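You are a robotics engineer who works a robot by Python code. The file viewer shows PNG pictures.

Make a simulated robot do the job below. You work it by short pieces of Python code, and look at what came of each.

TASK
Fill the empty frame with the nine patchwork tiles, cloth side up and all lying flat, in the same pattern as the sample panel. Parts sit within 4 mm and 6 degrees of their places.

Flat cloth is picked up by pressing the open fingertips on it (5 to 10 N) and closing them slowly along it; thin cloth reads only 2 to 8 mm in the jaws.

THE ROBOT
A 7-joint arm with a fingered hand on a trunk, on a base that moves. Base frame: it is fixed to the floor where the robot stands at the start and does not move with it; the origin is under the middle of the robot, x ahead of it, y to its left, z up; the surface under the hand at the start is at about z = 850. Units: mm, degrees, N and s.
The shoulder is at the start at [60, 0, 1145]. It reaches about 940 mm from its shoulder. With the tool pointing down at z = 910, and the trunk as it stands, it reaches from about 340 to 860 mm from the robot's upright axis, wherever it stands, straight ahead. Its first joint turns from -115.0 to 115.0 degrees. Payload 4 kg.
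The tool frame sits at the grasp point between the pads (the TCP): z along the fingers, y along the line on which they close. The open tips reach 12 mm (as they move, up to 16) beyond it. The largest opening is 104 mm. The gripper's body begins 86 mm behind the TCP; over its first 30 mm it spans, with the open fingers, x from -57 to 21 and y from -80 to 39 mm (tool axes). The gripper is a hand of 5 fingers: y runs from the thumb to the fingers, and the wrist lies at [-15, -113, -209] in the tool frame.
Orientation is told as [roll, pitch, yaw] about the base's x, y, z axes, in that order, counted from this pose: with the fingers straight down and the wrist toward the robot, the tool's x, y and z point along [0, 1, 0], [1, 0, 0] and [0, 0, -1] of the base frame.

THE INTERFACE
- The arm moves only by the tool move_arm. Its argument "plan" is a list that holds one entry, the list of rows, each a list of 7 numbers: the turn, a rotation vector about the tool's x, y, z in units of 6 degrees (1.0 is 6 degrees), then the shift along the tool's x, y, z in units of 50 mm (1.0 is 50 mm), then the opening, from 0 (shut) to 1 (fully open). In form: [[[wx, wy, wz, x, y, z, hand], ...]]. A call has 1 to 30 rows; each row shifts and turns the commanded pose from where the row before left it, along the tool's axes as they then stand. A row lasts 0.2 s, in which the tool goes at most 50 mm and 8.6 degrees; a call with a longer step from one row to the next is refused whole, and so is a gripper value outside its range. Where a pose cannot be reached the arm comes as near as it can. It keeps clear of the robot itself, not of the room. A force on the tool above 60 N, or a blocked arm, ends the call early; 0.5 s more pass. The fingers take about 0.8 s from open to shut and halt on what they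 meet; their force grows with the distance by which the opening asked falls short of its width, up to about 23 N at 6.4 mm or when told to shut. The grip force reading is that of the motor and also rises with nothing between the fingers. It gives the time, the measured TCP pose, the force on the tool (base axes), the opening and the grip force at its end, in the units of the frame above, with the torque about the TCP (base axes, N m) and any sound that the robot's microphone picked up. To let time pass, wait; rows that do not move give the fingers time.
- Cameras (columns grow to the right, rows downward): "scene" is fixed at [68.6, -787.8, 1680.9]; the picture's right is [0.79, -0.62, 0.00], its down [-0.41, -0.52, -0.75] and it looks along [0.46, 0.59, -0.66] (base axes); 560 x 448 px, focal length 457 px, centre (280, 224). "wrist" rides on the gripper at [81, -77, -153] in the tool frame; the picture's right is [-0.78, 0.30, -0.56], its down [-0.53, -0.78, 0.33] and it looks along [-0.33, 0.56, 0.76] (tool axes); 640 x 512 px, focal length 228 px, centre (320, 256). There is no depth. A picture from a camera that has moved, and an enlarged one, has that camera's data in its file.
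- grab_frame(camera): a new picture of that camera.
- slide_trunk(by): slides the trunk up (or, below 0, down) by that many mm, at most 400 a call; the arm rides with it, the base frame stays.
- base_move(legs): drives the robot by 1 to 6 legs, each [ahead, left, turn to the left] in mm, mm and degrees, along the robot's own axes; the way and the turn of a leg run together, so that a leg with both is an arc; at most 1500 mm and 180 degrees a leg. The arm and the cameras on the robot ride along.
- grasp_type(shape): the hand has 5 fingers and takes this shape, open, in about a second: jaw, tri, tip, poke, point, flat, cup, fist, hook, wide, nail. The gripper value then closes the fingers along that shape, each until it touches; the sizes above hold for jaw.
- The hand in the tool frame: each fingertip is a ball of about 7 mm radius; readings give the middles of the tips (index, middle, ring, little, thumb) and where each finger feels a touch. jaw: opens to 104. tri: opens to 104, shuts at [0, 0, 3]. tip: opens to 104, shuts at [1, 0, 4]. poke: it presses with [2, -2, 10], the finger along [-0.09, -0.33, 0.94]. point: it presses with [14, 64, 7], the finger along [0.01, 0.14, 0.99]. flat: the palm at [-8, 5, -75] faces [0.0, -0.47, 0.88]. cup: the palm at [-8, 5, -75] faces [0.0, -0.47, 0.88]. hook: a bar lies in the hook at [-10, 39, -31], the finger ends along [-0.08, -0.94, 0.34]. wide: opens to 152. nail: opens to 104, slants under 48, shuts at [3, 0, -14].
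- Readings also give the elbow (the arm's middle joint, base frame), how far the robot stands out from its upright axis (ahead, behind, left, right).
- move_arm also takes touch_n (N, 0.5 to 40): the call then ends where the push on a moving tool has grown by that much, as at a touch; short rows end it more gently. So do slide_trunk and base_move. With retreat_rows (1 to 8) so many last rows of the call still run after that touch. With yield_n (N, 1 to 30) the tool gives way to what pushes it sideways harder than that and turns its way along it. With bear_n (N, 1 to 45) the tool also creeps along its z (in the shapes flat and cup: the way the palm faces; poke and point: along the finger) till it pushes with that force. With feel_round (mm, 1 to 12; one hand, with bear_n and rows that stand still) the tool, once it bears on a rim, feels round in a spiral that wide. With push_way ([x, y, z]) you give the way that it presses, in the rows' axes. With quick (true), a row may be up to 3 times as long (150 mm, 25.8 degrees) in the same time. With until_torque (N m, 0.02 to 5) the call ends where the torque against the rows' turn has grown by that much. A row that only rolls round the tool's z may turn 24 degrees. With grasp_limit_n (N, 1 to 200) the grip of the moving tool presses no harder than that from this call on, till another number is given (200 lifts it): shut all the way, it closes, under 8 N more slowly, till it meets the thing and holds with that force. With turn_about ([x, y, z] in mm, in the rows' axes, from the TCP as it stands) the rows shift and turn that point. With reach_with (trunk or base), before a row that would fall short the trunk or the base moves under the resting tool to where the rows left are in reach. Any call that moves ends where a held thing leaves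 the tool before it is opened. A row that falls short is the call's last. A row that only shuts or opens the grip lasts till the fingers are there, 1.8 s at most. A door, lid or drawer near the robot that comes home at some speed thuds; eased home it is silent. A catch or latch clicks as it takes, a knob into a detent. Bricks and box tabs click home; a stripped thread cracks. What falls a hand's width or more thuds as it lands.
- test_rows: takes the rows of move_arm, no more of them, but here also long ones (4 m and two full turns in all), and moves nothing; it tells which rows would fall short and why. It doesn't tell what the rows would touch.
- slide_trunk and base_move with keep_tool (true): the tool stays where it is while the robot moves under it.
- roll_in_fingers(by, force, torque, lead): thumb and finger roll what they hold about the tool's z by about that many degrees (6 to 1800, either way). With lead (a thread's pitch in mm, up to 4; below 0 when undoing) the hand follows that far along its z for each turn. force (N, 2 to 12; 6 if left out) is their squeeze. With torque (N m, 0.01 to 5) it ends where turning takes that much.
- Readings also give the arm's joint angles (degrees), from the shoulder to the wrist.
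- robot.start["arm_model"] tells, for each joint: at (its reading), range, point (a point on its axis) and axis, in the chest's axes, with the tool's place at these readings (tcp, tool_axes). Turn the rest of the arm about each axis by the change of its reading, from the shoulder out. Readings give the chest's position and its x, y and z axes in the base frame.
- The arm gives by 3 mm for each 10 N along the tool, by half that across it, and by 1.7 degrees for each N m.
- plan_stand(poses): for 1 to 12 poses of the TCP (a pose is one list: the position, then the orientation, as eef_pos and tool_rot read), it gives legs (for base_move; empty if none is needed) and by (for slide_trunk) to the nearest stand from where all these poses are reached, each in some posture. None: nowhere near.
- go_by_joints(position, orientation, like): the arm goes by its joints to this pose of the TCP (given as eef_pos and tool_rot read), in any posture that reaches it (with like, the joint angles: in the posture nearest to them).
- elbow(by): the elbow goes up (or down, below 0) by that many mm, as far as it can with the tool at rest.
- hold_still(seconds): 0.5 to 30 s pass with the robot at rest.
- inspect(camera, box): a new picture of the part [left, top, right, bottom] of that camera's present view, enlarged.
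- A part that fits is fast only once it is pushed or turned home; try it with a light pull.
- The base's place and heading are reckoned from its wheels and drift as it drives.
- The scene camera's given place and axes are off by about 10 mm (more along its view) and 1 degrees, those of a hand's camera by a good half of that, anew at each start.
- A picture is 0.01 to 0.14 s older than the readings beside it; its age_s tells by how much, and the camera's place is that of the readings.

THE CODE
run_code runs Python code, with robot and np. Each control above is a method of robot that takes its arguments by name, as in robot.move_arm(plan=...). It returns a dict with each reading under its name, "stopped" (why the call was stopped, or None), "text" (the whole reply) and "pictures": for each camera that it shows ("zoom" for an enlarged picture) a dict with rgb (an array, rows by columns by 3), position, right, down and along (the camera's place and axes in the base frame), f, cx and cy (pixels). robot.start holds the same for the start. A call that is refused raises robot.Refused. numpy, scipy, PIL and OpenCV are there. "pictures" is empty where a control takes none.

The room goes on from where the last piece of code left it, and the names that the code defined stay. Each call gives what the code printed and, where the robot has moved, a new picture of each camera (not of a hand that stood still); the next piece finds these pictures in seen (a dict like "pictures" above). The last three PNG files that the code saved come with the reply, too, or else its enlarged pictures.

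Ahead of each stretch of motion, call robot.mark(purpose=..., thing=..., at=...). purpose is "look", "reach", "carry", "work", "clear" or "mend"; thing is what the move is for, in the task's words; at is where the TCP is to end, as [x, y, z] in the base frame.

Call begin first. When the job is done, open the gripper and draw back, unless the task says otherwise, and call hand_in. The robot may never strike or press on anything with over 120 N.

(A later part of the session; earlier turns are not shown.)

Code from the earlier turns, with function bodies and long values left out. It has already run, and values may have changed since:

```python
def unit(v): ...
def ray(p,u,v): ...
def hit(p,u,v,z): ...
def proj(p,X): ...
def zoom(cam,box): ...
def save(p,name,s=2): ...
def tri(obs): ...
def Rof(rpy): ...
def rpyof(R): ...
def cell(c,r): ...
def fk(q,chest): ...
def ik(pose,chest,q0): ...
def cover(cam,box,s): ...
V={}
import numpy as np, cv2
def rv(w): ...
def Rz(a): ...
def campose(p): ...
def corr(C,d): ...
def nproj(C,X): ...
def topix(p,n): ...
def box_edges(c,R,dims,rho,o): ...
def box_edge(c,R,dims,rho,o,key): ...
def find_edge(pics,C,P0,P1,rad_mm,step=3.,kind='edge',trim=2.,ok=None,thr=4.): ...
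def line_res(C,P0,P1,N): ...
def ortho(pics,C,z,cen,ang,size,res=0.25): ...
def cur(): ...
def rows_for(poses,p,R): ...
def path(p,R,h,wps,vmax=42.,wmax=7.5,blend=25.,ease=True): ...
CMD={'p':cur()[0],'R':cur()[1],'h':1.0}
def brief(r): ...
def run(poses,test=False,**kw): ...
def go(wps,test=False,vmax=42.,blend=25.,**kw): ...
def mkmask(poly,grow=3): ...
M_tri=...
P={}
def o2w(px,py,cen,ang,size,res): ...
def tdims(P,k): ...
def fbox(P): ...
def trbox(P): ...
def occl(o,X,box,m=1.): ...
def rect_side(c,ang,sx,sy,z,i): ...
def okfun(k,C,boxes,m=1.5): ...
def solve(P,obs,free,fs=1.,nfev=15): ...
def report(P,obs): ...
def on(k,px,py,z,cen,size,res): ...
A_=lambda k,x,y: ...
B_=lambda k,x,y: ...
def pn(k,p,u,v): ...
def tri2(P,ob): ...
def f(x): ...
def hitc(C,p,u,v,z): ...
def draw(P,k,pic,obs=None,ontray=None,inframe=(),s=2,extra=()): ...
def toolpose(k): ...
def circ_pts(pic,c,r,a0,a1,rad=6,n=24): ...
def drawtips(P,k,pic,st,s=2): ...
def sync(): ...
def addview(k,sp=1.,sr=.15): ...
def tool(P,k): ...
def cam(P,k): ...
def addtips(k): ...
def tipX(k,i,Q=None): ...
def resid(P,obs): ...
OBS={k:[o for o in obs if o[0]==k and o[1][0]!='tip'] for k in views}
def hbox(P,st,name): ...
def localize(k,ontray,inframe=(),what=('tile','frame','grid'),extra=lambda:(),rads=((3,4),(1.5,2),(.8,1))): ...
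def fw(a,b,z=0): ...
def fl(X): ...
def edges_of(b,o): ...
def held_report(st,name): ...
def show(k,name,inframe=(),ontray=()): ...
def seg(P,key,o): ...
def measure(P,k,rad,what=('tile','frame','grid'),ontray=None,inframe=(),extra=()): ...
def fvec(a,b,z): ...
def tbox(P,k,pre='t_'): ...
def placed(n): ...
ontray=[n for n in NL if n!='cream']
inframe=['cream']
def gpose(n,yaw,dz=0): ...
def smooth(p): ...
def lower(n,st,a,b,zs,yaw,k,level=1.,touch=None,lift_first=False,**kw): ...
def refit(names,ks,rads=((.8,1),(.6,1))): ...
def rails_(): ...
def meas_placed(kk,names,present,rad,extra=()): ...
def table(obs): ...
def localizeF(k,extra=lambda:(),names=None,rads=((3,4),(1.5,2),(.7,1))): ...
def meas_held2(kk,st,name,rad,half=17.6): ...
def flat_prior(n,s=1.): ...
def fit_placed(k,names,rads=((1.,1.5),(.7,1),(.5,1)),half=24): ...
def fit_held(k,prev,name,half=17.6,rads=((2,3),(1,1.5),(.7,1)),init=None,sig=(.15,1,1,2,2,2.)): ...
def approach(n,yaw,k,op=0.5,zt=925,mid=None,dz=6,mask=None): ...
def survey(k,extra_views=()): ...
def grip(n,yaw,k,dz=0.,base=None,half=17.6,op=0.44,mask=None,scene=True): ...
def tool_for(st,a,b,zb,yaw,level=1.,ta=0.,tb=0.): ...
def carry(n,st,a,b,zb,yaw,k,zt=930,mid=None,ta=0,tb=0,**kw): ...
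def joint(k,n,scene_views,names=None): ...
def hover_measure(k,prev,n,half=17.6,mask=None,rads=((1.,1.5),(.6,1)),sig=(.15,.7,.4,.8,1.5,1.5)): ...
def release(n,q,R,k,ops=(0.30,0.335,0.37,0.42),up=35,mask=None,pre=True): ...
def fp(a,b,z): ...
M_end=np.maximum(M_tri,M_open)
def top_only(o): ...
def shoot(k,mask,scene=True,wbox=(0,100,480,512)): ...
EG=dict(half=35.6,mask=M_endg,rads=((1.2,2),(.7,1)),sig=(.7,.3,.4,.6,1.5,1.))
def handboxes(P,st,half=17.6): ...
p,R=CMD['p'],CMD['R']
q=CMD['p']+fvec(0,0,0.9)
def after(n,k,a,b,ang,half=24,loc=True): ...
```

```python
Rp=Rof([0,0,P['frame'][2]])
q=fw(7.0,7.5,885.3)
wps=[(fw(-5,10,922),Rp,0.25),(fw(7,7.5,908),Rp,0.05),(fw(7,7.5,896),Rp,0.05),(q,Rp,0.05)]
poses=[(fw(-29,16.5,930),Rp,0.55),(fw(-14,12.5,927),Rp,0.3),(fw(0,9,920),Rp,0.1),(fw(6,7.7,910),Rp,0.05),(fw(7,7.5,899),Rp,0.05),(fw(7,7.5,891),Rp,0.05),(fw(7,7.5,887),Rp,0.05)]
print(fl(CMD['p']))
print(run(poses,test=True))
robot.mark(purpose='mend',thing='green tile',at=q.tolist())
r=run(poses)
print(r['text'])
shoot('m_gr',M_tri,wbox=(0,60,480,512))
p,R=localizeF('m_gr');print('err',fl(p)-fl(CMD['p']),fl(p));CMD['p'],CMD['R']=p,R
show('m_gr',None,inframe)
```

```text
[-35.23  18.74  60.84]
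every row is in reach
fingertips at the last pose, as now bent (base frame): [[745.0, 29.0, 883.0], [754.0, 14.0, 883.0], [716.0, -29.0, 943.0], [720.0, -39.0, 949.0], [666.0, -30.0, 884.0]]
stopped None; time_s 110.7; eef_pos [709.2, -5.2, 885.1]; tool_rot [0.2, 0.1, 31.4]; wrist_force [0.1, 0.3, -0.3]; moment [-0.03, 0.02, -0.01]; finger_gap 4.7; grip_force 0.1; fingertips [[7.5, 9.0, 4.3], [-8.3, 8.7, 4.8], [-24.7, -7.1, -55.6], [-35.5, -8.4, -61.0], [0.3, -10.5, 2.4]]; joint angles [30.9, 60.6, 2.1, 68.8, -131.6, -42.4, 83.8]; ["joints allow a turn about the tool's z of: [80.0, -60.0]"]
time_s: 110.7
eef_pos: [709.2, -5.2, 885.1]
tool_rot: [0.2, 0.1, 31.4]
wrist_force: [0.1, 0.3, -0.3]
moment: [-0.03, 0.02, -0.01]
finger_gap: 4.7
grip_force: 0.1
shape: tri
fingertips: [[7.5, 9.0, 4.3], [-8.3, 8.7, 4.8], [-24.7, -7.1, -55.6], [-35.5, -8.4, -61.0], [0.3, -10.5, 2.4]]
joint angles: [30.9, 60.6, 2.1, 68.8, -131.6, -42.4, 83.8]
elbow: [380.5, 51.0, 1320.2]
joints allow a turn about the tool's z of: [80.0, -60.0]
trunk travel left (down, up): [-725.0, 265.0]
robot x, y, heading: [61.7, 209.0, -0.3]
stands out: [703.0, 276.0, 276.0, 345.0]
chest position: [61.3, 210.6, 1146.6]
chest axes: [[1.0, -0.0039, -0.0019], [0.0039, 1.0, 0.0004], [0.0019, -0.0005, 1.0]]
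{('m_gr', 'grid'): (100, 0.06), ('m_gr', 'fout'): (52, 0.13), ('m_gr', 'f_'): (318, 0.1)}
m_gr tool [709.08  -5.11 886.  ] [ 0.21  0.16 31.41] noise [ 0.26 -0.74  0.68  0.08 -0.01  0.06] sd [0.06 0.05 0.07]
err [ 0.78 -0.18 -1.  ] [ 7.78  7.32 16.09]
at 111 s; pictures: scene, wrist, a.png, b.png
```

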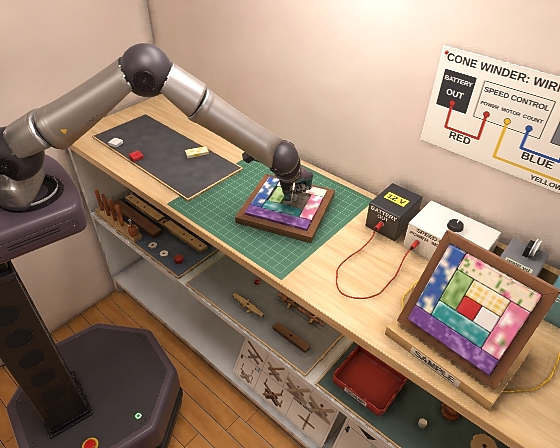

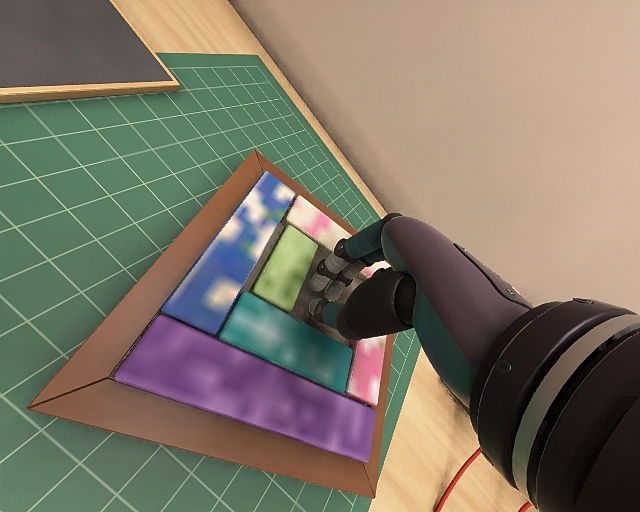

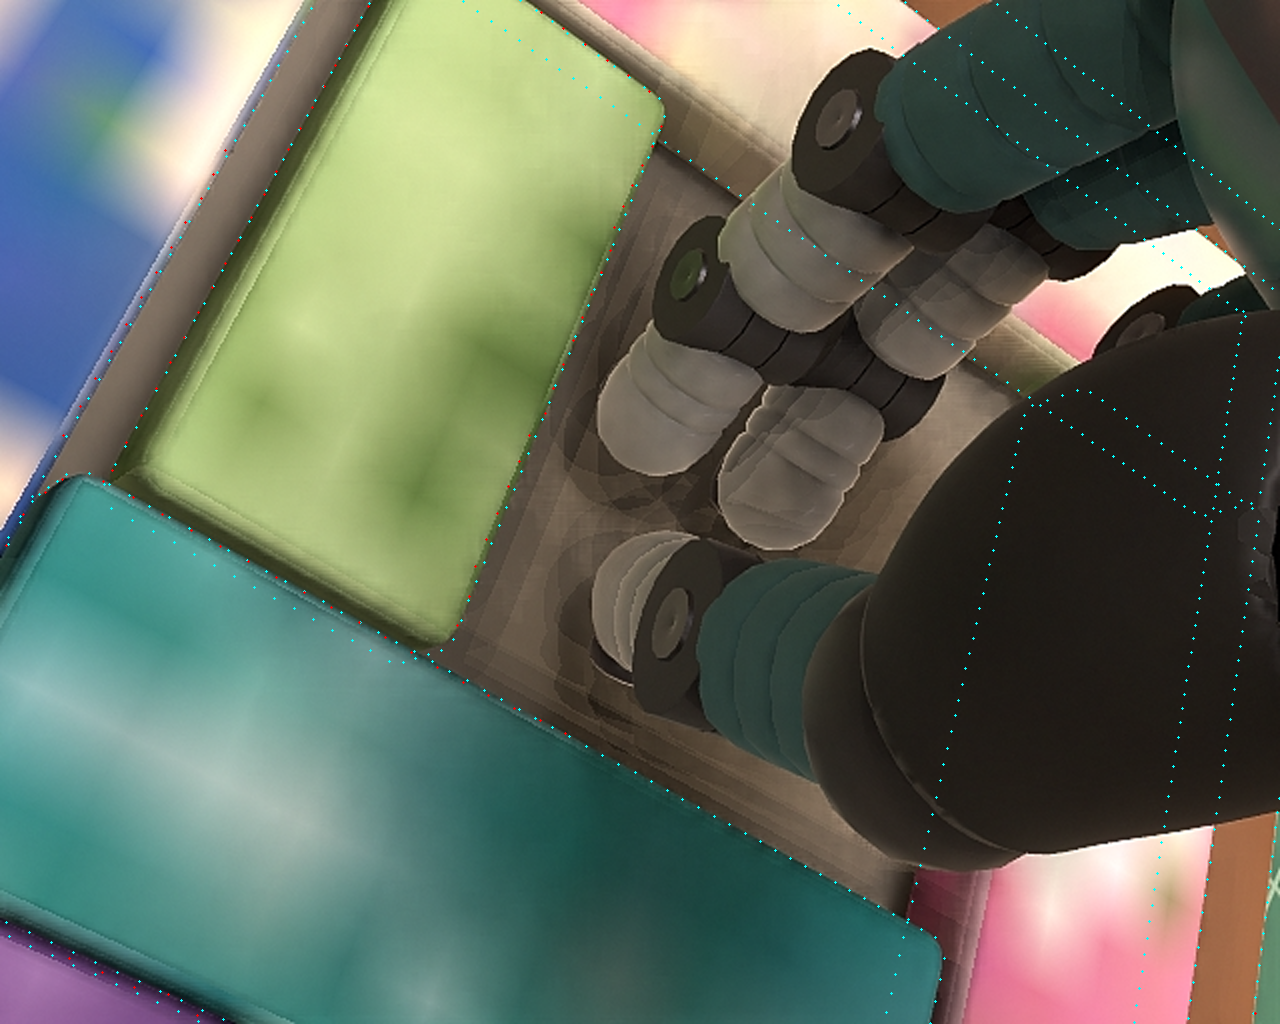

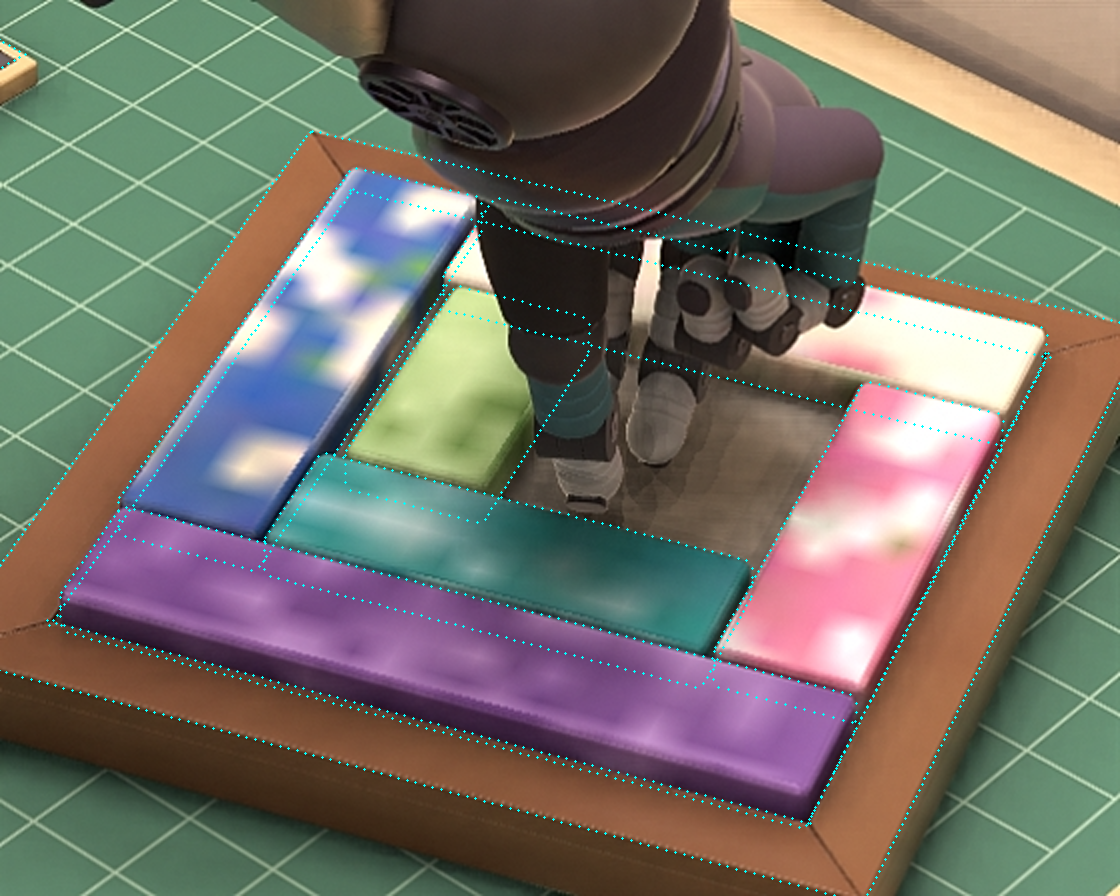

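```python
Rp=CMD['R']
poses=[(fw(3,7.5,884.8),Rp,0.05),(fw(-1,7.5,884.6),Rp,0.05),(fw(-3.8,7.5,884.6),Rp,0.05),(fw(-5.3,7.5,884.6),Rp,0.05)]
robot.mark(purpose='mend',thing='green tile',at=poses[-1][0].tolist())
r=run(poses,touch_n=2.5)
shoot('n_gr',M_tri,wbox=(0,60,480,512))
inframe.remove('green')
p,R=localizeF('n_gr',rads=((2,3),(1.5,2),(.7,1)));print('err',fl(p)-fl(CMD['p']),fl(p));CMD['p'],CMD['R']=p,R
after('green','n_gr',-37,17.1,0,half=10,loc=False)
```

```text
stopped stopped in row 4: the force on the tool changed by as much as was asked; the commanded pose now lies on the row's line, as far along as the tool got; time_s 112.5; eef_pos [701.4, 4.8, 887.1]; tool_rot [0.2, 0.0, 31.4]; wrist_force [1.5, -2.3, 1.6]; moment [0.0, 0.01, -0.08]; finger_gap 3.4; grip_force 0.0; fingertips [[8.7, 9.1, 4.6], [-9.1, 10.1, 3.7], [-24.7, -7.1, -55.6], [-35.5, -8.4, -61.0], [0.3, -10.5, 2.4]]; joint angles [30.6, 59.0, 2.5, 72.1, -130.5, -40.7, 82.6]; ['touch: [[15.3, 10.8, 2.4], -, -, -, -]', "joints allow a turn about the tool's z of: [80.0, -70.0]", "stopped in row 4: the force on the tool changed by as much as was asked; the commanded pose now lies on the row's line, as far along as the tool got"]
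{('n_gr', 'grid'): (105, 0.06), ('n_gr', 'fout'): (55, 0.11), ('n_gr', 'f_'): (270, 0.12)}
n_gr tool [702.48   5.46 886.66] [ 0.14  0.12 31.31] noise [-1.02 -0.52  0.82 -0.    0.11  0.02] sd [0.06 0.06 0.07]
err [ 0.62 -0.32  2.06] [-4.68  7.18 16.75]
{('n_gr', 'f_'): (24, 0.06)}
green centre [-37.76  17.41] ang 0.68 a[-55.85 -19.67] b[-18.44 53.26] corners [[-19.7, -18.0, 1.5], [-55.0, -18.4, 1.5], [-20.5, 53.3, 1.5], [-55.8, 52.8, 1.5]] sd [0.27 0.25 0.66 0.2  0.15 0.1 ]
at 112 s; pictures: scene, wrist, a.png, b.png
```

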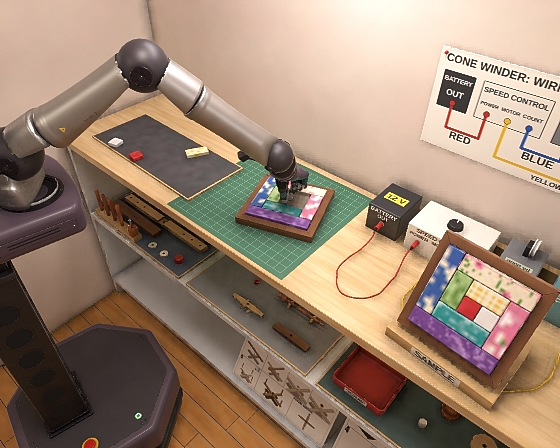

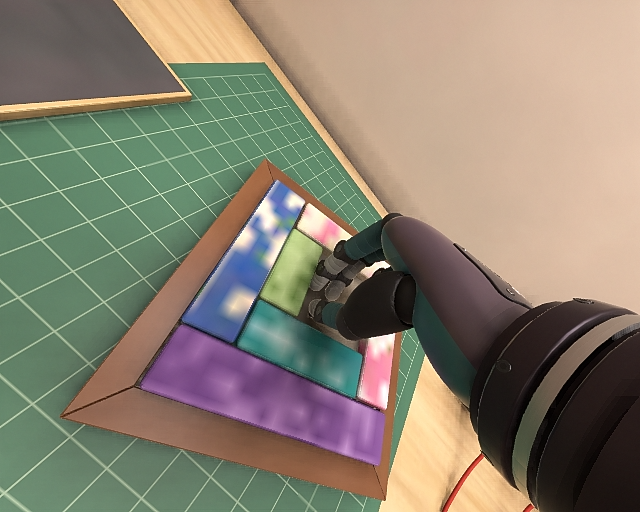

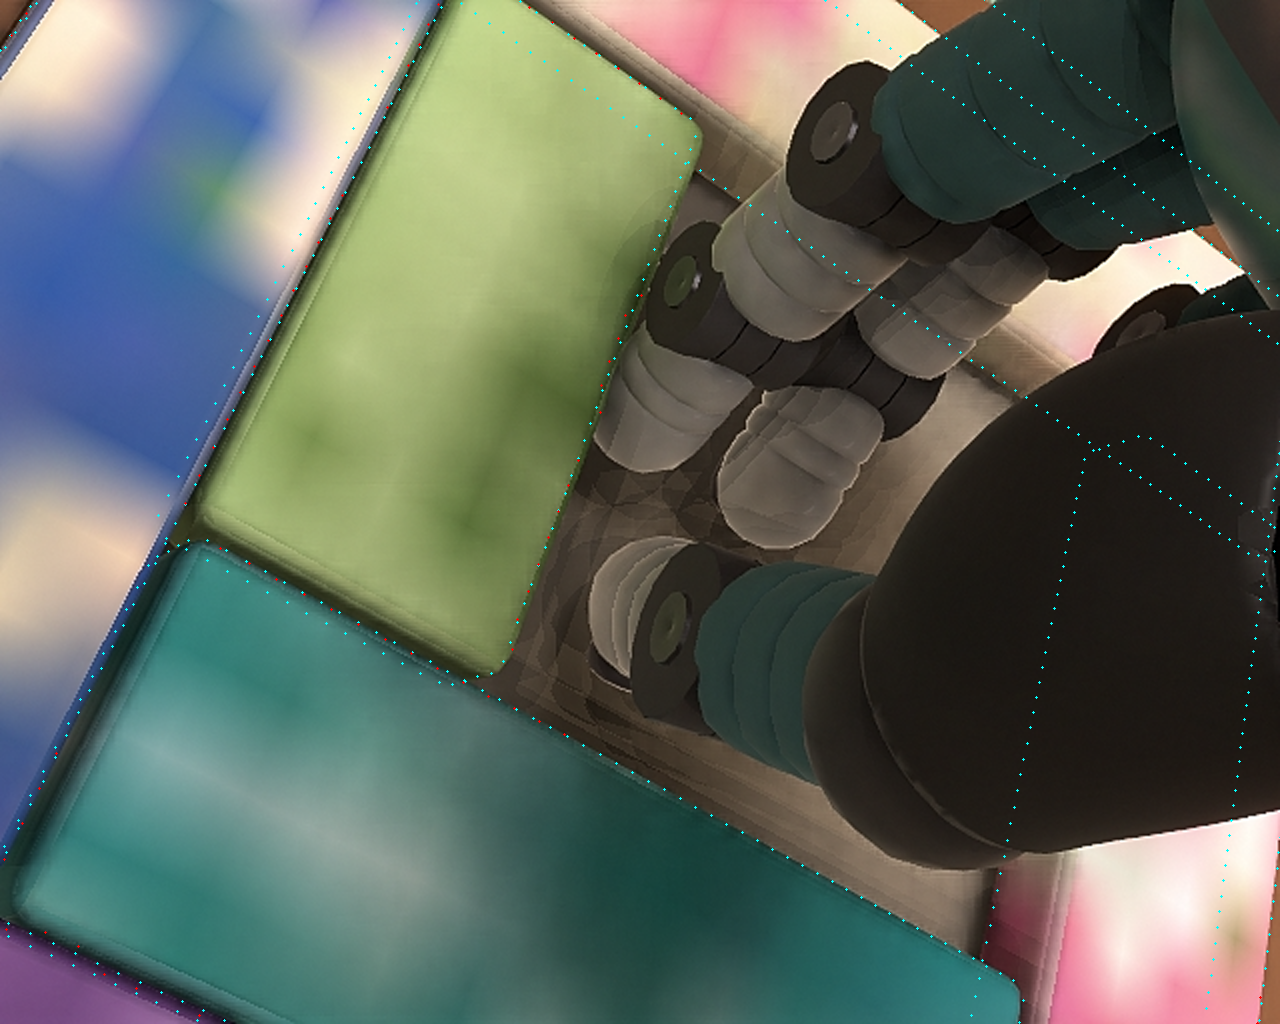

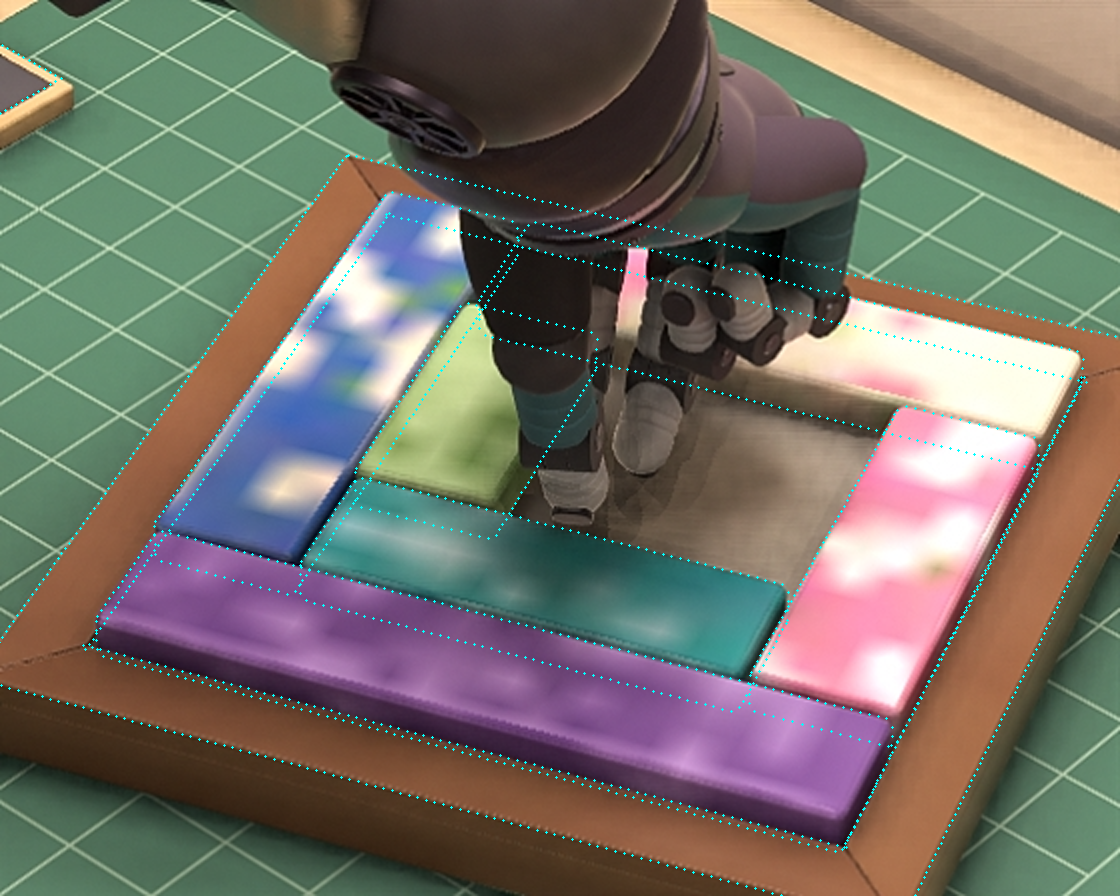

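```python
def approach(n,yaw,k,op=0.5,zt=925,mid=None,dz=6,mask=None,pre=None,what=('tile','grid')):
    g,Rg=gpose(n,yaw,dz);p=CMD['p']
    wps=(pre if pre is not None else ([(np.array([p[0],p[1],zt]),CMD['R'],CMD['h'])] if p[2]<zt-15 else []))+(mid or [])+[(np.array([g[0],g[1],zt]),Rg,op),(g+[0,0,14],Rg,op),(g,Rg,op)]
    t=go(wps,test=True).split('\n')[0];print(t)
    assert t.startswith('every row')
    robot.mark(purpose='reach',thing=n+' tile',at=gpose(n,yaw)[0].tolist())
    go(wps)
    shoot(k,M_tri if mask is None else mask,wbox=(0,60,480,512))
    p,R=localize(k,ontray,what=what,rads=((4,5),(2,2),(.8,1)));print('err',p-CMD['p'],rpyof(R)-rpyof(CMD['R']))
    CMD['p'],CMD['R']=p,R
    save(draw(P,k,V[k][0],OBS[k],ontray),'a.png',1)
print(gpose('yellow',74))
p=CMD['p'];R=CMD['R']
g,Rg=gpose('yellow',74,6)
ps=[(p+fvec(3,0,0.5),R,0.05),(p+fvec(5,0,8),R,0.05)]+path(p+fvec(5,0,8),R,0.05,[(p+fvec(5,0,40),R,0.05),(np.array([g[0],g[1],925]),Rg,.5),(g+[0,0,14],Rg,.5),(g,Rg,.5)])
print(len(ps));print(run(ps,test=True))
for x in ps: print(x[0].round(1),rpyof(x[1]).round(1),round(x[2],2))
```

```text
(array([632.83, 391.21, 873.05]), array([[-0.96,  0.28,  0.  ],
       [ 0.28,  0.96,  0.  ],
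       [ 0.  ,  0.  , -1.  ]]))
15
every row is in reach
fingertips at the last pose, as now bent (base frame): [[626.0, 403.0, 872.0], [644.0, 399.0, 873.0], [654.0, 378.0, 932.0], [664.0, 373.0, 938.0], [629.0, 381.0, 874.0]]
[704.    2.9 887.2] [ 0.1  0.1 31.3] 0.05
[705.1   1.2 894.7] [ 0.1  0.1 31.3] 0.05
[704.9   2.4 913.4] [ 0.1  0.1 31.3] 0.05
[700.   28.8 926.5] [ 0.1  0.1 34.3] 0.08
[692.7  68.2 926.4] [ 0.1  0.1 38.6] 0.13
[685.4 107.6 926.2] [ 0.1  0.1 42.9] 0.17
[678.1 146.9 926. ] [ 0.1  0.1 47.2] 0.22
[670.8 186.3 925.9] [ 0.1  0.  51.5] 0.26
[663.5 225.7 925.7] [ 0.1  0.  55.8] 0.31
[656.2 265.1 925.5] [ 0.1  0.  60. ] 0.35
[648.9 304.5 925.4] [ 0.   0.  64.3] 0.4
[641.6 343.8 925.2] [ 0.   0.  68.6] 0.45
[635.  379.7 921.5] [ 0.   0.  72.9] 0.49
[632.8 391.2 893.1] [ 0.   0.  73.8] 0.5
[632.8 391.2 879. ] [ 0.   0.  73.8] 0.5
at 112 s; pictures: scene, wrist
```

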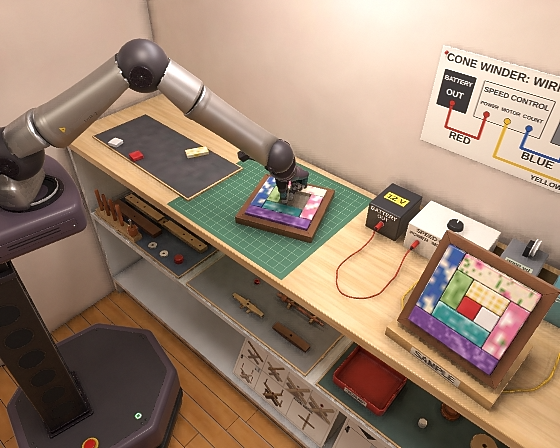

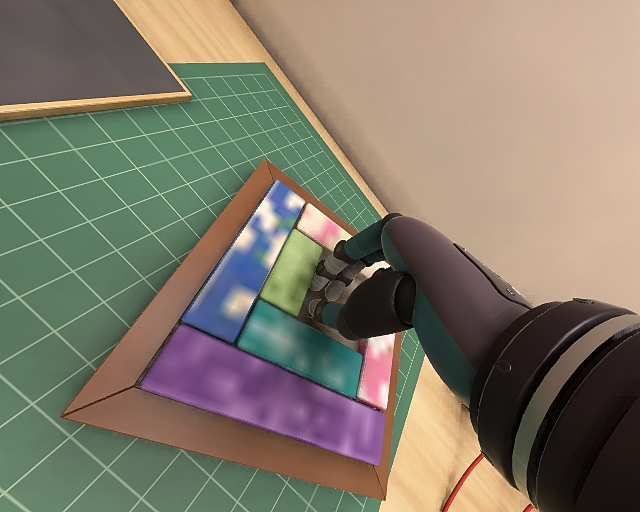

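```python
ps=[(a,b,min(.5,.05+(h-.05)*1.3)) for a,b,h in ps]
robot.mark(purpose='reach',thing='yellow tile',at=gpose('yellow',74)[0].tolist())
run(ps)
k='a_ye';shoot(k,M_tri,wbox=(0,60,480,512))
p,R=localize(k,ontray,what=('tile','grid'),rads=((4,5),(2,2),(.8,1)));print('err',p-CMD['p'],rpyof(R)-rpyof(CMD['R']))
CMD['p'],CMD['R']=p,R
save(draw(P,k,V[k][0],OBS[k],ontray),'a.png',1)
survey('sF5',['n_gr'])
```

```text
stopped None; time_s 116.6; eef_pos [632.9, 394.2, 877.5]; tool_rot [-0.2, 0.2, 73.8]; wrist_force [0.0, -0.9, 0.0]; moment [0.0, 0.03, -0.02]; finger_gap 50.5; grip_force 0.1; fingertips [[9.2, 31.8, 3.8], [-8.5, 33.3, 3.5], [-24.7, -7.1, -55.6], [-35.5, -8.4, -61.0], [-0.1, -33.4, 3.7]]; joint angles [3.1, 53.8, 16.2, 88.5, -136.8, -31.7, 74.9]; ["joints allow a turn about the tool's z of: [220.0, -290.0]"]
{('a_ye', 't_'): (81, 0.03), ('a_ye', 'grid'): (11, 0.03)}
a_ye tool [633.34 392.14 877.24] [-0.25  0.25 73.87] noise [-0.61 -0.57 -0.55  0.01 -0.01  0.03] sd [0.1  0.11 0.1 ]
err [ 0.51  0.93 -1.81] [-0.25  0.25  0.09]
{('sF5', 'f_'): (321, 0.13), ('n_gr', 'f_'): (293, 0.06)}
cream centre [18.28 72.8 ] ang 0.18 a[-53.35 89.92] b[54.90 90.69] corners [[89.8, 90.7, 1.5], [89.9, 55.4, 1.5], [-53.4, 90.2, 1.4], [-53.2, 54.9, 1.4]]
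purple centre [  0.77 -72.75] ang 0.01 a[-88.78 90.32] b[-90.44 -55.06] corners [[90.3, -55.1, 1.4], [90.3, -90.4, 1.4], [-88.8, -55.1, 1.5], [-88.8, -90.4, 1.5]]
pink centre [72.85  0.5 ] ang -0.15 a[55.05 90.66] b[-53.16 54.15] corners [[90.4, -53.2, 1.5], [55.0, -53.1, 1.5], [90.7, 54.1, 1.5], [55.3, 54.2, 1.5]]
blue centre [-72.89  17.58] ang 0.07 a[-90.65 -55.13] b[-54.03 89.18] corners [[-55.1, -54.0, 1.4], [-90.5, -54.0, 1.4], [-55.3, 89.2, 1.4], [-90.6, 89.1, 1.4]]
teal centre [ -0.2  -37.36] ang 0.12 a[-53.84 53.45] b[-55.13 -19.58] corners [[53.4, -19.6, 1.5], [53.4, -54.9, 1.5], [-53.8, -19.8, 1.5], [-53.8, -55.1, 1.5]]
green centre [-36.98  17.46] ang 0.07 a[-54.69 -19.26] b[-18.20 53.12] corners [[-19.3, -18.2, 1.4], [-54.6, -18.2, 1.4], [-19.3, 53.1, 1.4], [-54.7, 53.1, 1.4]]
at 117 s; pictures: scene, wrist, a.png, c.png
```

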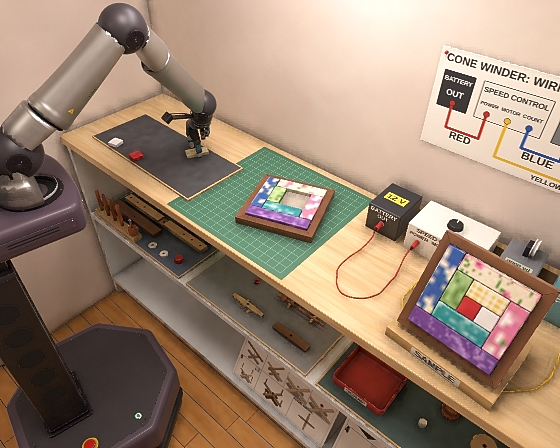

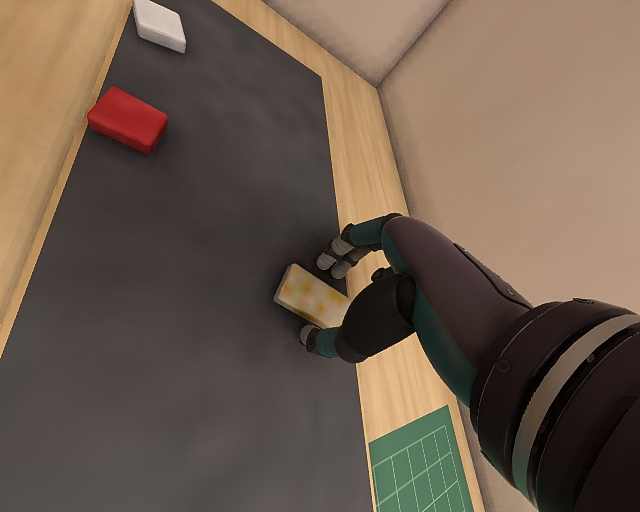

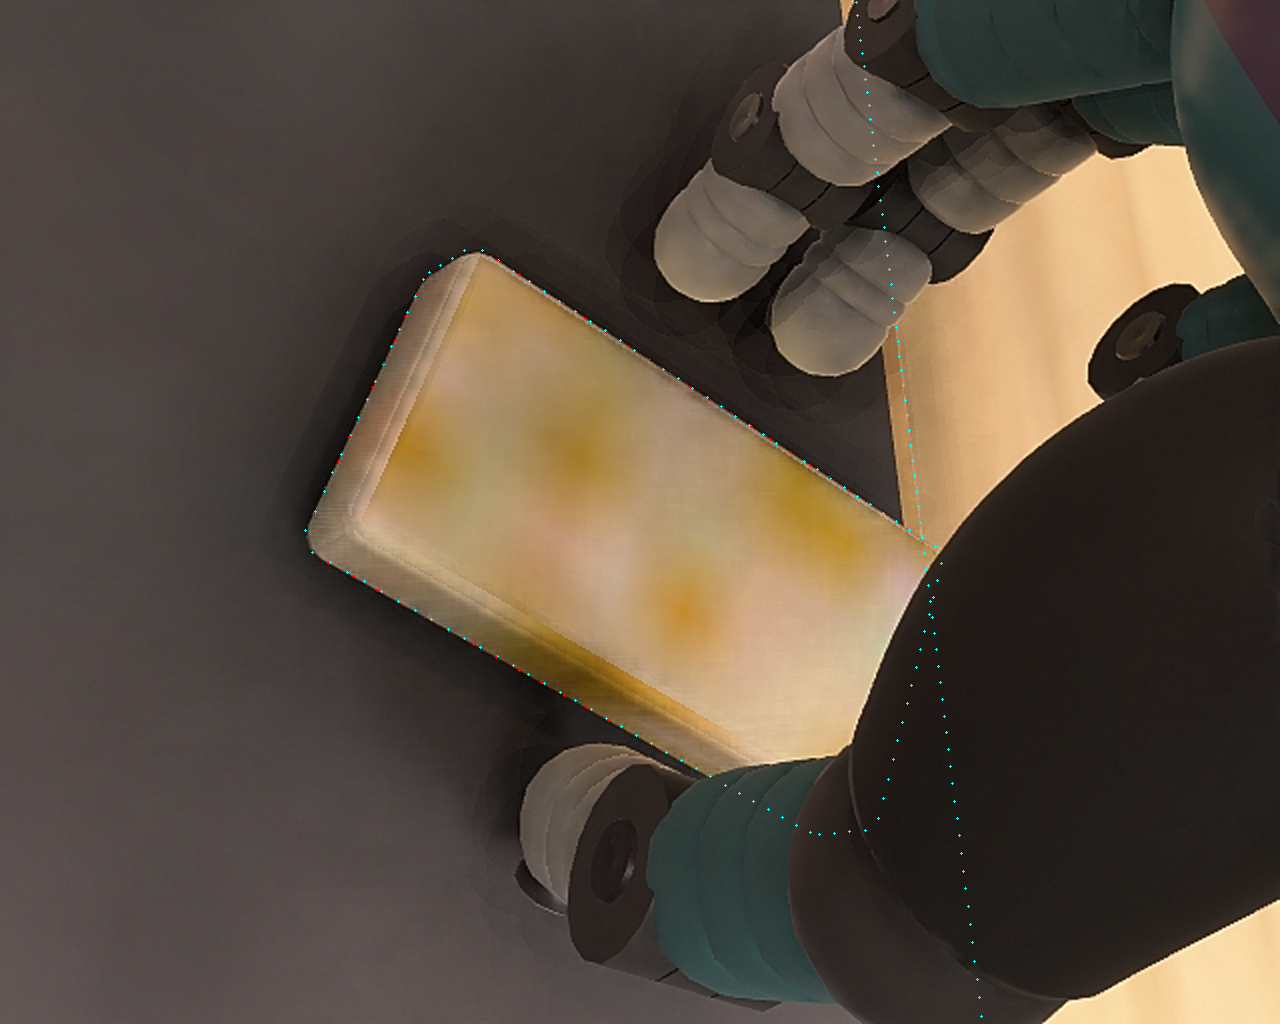

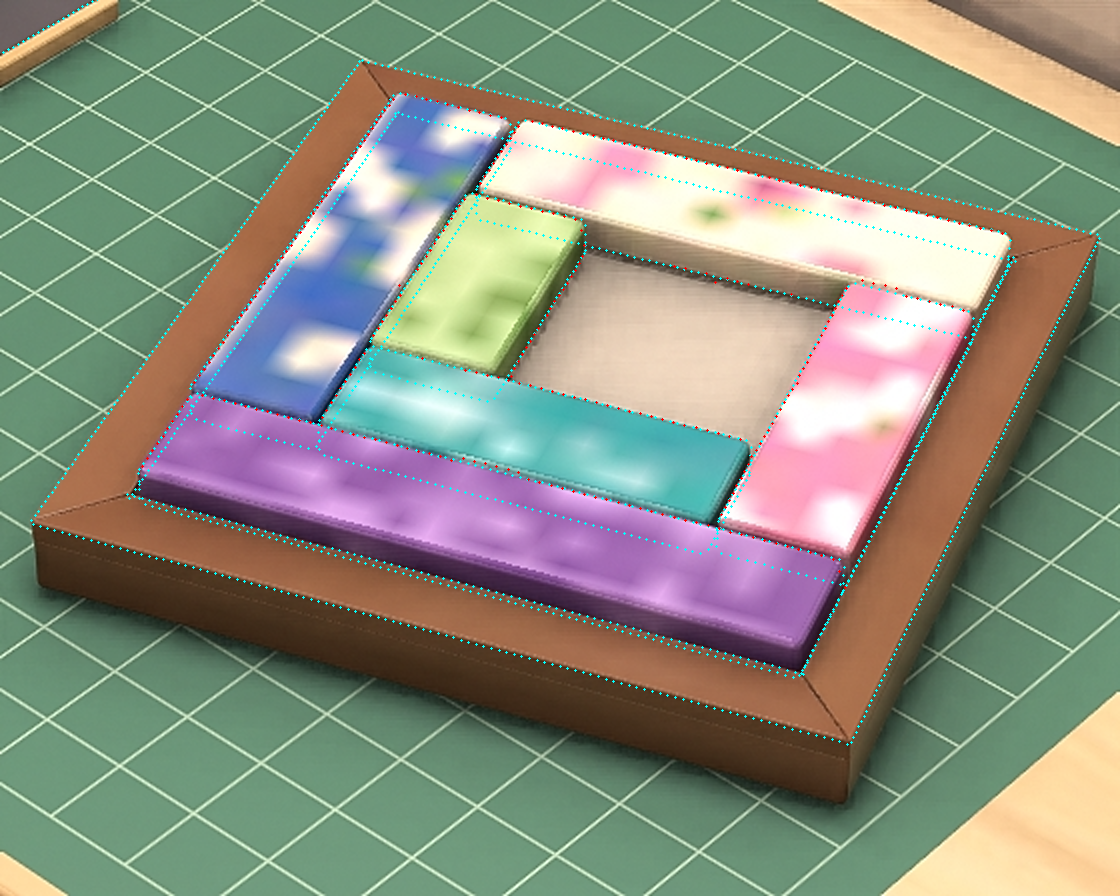

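```python
grip('yellow',74,'g_ye')
```

```text
stopped None; time_s 119.2; eef_pos [632.6, 391.6, 872.6]; tool_rot [0.2, 0.0, 73.8]; wrist_force [0.3, 0.9, 0.4]; moment [0.01, -0.03, -0.03]; finger_gap 30.5; grip_force 8.1; fingertips [[8.7, 23.0, 4.1], [-7.9, 23.0, 3.6], [-24.7, -7.0, -60.1], [-35.9, -7.3, -65.6], [-0.2, -23.1, 3.2]]; joint angles [3.4, 54.4, 16.1, 88.2, -136.7, -32.1, 74.7]; ['mean force: [0.13, -0.18, 0.31]', 'touch: [[8.3, 17.9, 3.6], [-9.0, 17.6, 3.7], -, -, [-0.4, -18.8, 3.0]]', "joints allow a turn about the tool's z of: [220.0, -290.0]"]
{('g_ye', 't_'): (39, 0.03), ('g_ye', 'grid'): (11, 0.02)}
g_ye tool [632.88 390.71 873.83] [ 0.25  0.09 73.86] noise [ 0.56 -0.65 -0.68  0.03  0.01  0.  ] sd [0.23 0.25 0.14]
err [ 0.05 -0.49  0.78] [0.25 0.09 0.08]
{('g_ye', 'h'): (40, 0.09), ('sg_ye', 'h'): (64, 0.07)}
h [-0.33  0.12  8.39 -0.07 -0.4  -0.49] sd [0.1  0.18 0.21 0.51 0.33 0.35]
tile [633.19 390.74 865.44] [  0.03   0.14 164.34]
at 119 s; pictures: scene, wrist, a.png, b.png
```

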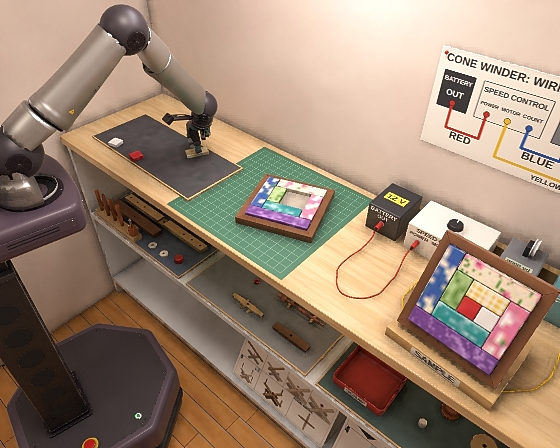

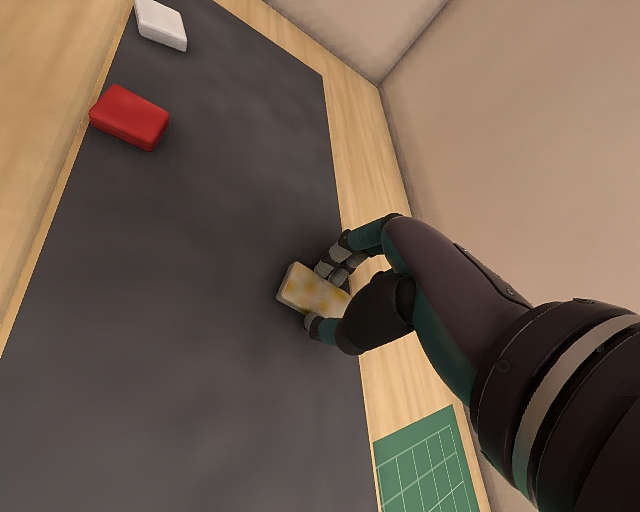

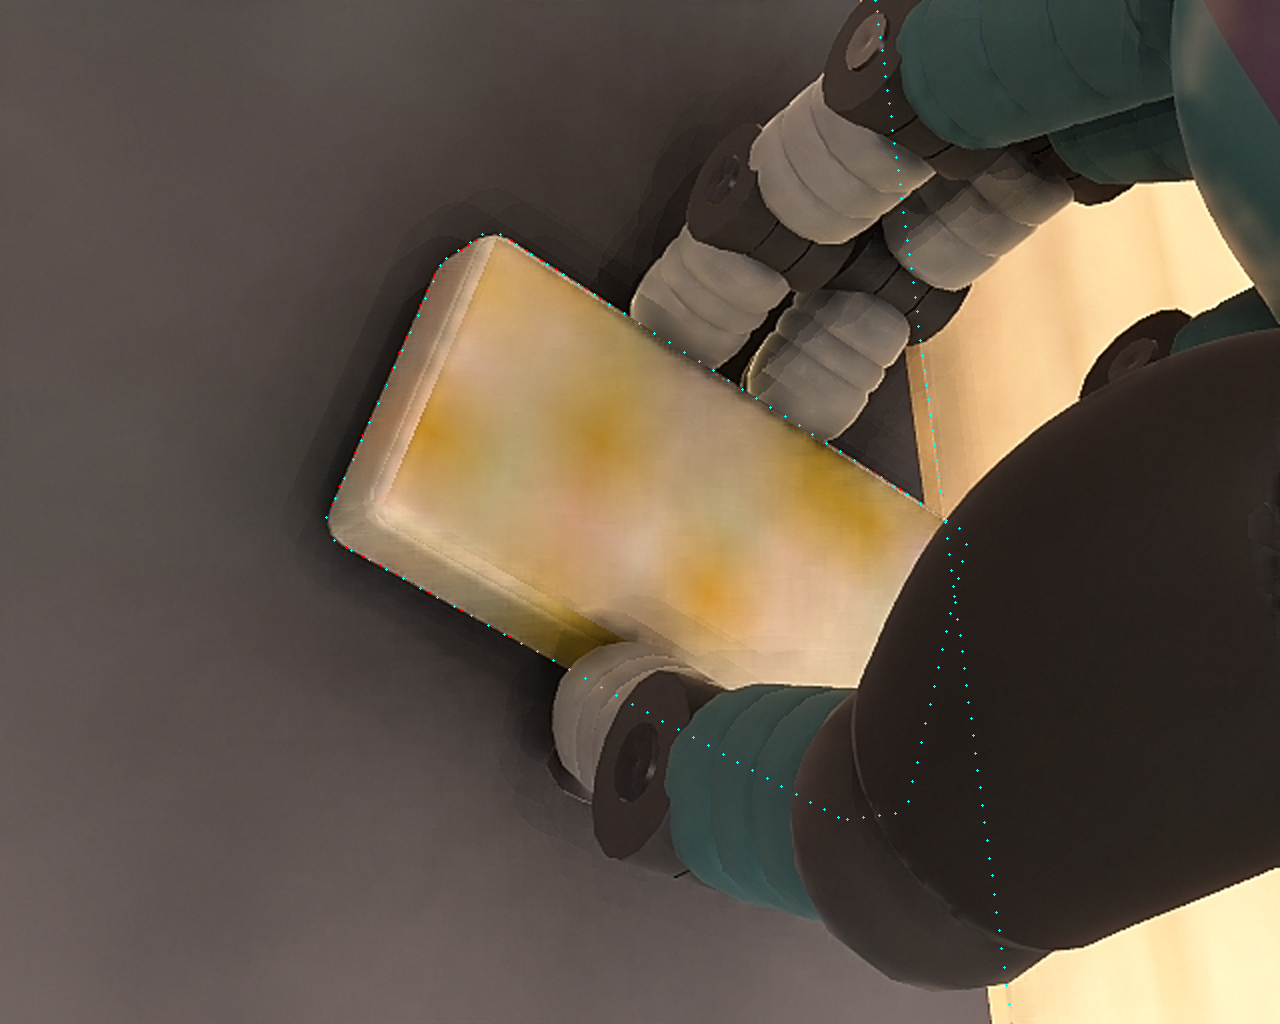

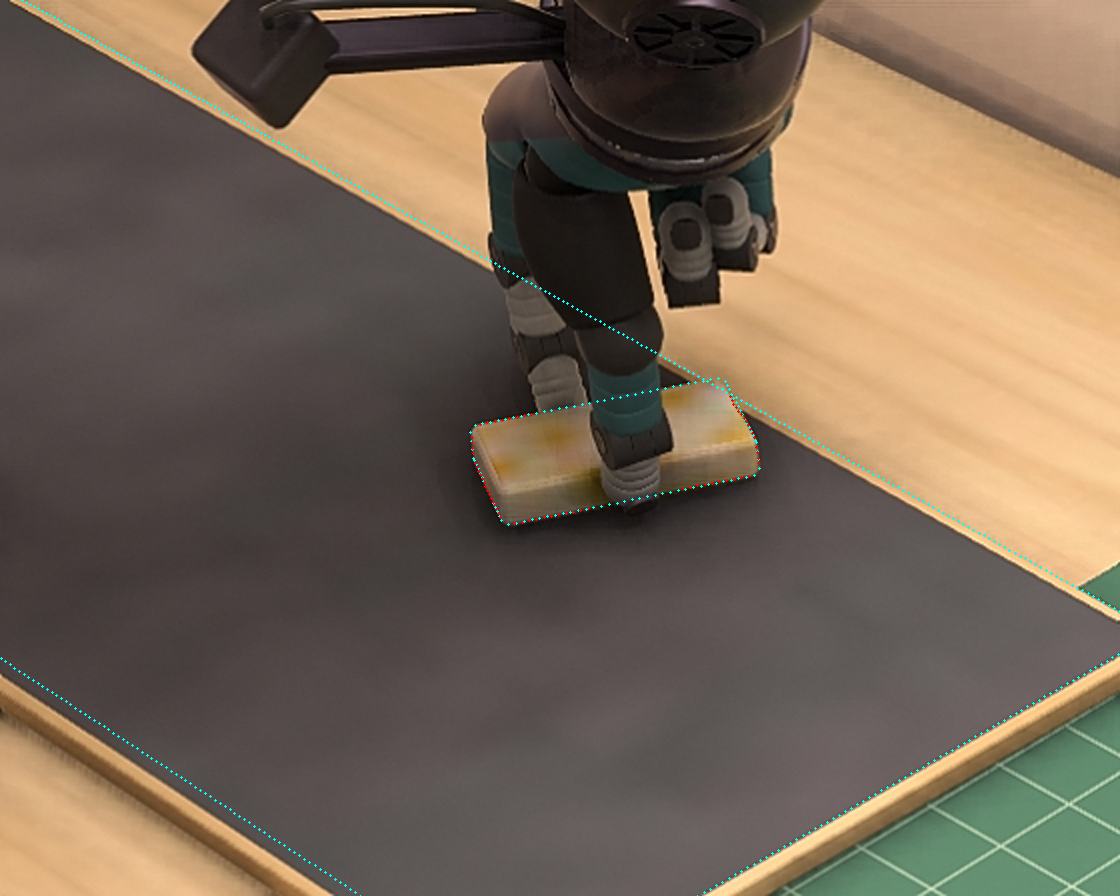

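```python
carry('yellow','g_ye',17.9,33.5,24,0,'h_ye',tb=-12)
```

```text
every row is in reach
stopped None; time_s 123.4; eef_pos [733.3, 1.5, 905.7]; tool_rot [0.6, -12.2, 30.9]; wrist_force [-0.1, -1.3, -0.5]; moment [0.01, -0.05, 0.0]; finger_gap 30.4; grip_force 7.7; fingertips [[9.9, 22.1, 4.2], [-7.9, 23.0, 3.6], [-24.9, -4.7, -65.8], [-36.7, -5.4, -70.1], [0.0, -24.7, 2.8]]; joint angles [37.8, 61.8, 10.8, 69.0, -122.7, -42.3, 72.9]; ['touch: [[9.5, 17.1, 4.1], [-8.8, 18.4, 4.1], -, -, [-0.8, -18.6, 2.8]]', "joints allow a turn about the tool's z of: [190.0, -60.0]"]
{('h_ye', 'grid'): (76, 0.06), ('h_ye', 'fout'): (58, 0.12), ('h_ye', 'f_'): (342, 0.08)}
h_ye tool [733.72   0.75 907.01] [  0.54 -12.1   30.93] noise [-0.22 -0.11 -0.09  0.02  0.08  0.07] sd [0.08 0.07 0.08]
err(frame axes) [-2.   -0.24 -1.  ] [ 0.24 -0.14  0.06]
{('h_ye', 'h'): (40, 0.05), ('sh_ye', 'h'): (22, 0.16)}
h [-0.34 -0.19  8.4  -0.17 -0.7  -0.57] sd [0.09 0.18 0.26 0.67 0.76 0.47]
held yellow centre [15.88 32.97 28.84] euler [-12.27   0.28  90.08] 
 bottom corners [[51.5, 51.55, 26.99], [51.59, 17.02, 19.48], [-19.78, 51.44, 26.64], [-19.69, 16.91, 19.13]] half 90.6346161658465
at 123 s; pictures: scene, wrist, a.png, b.png
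```

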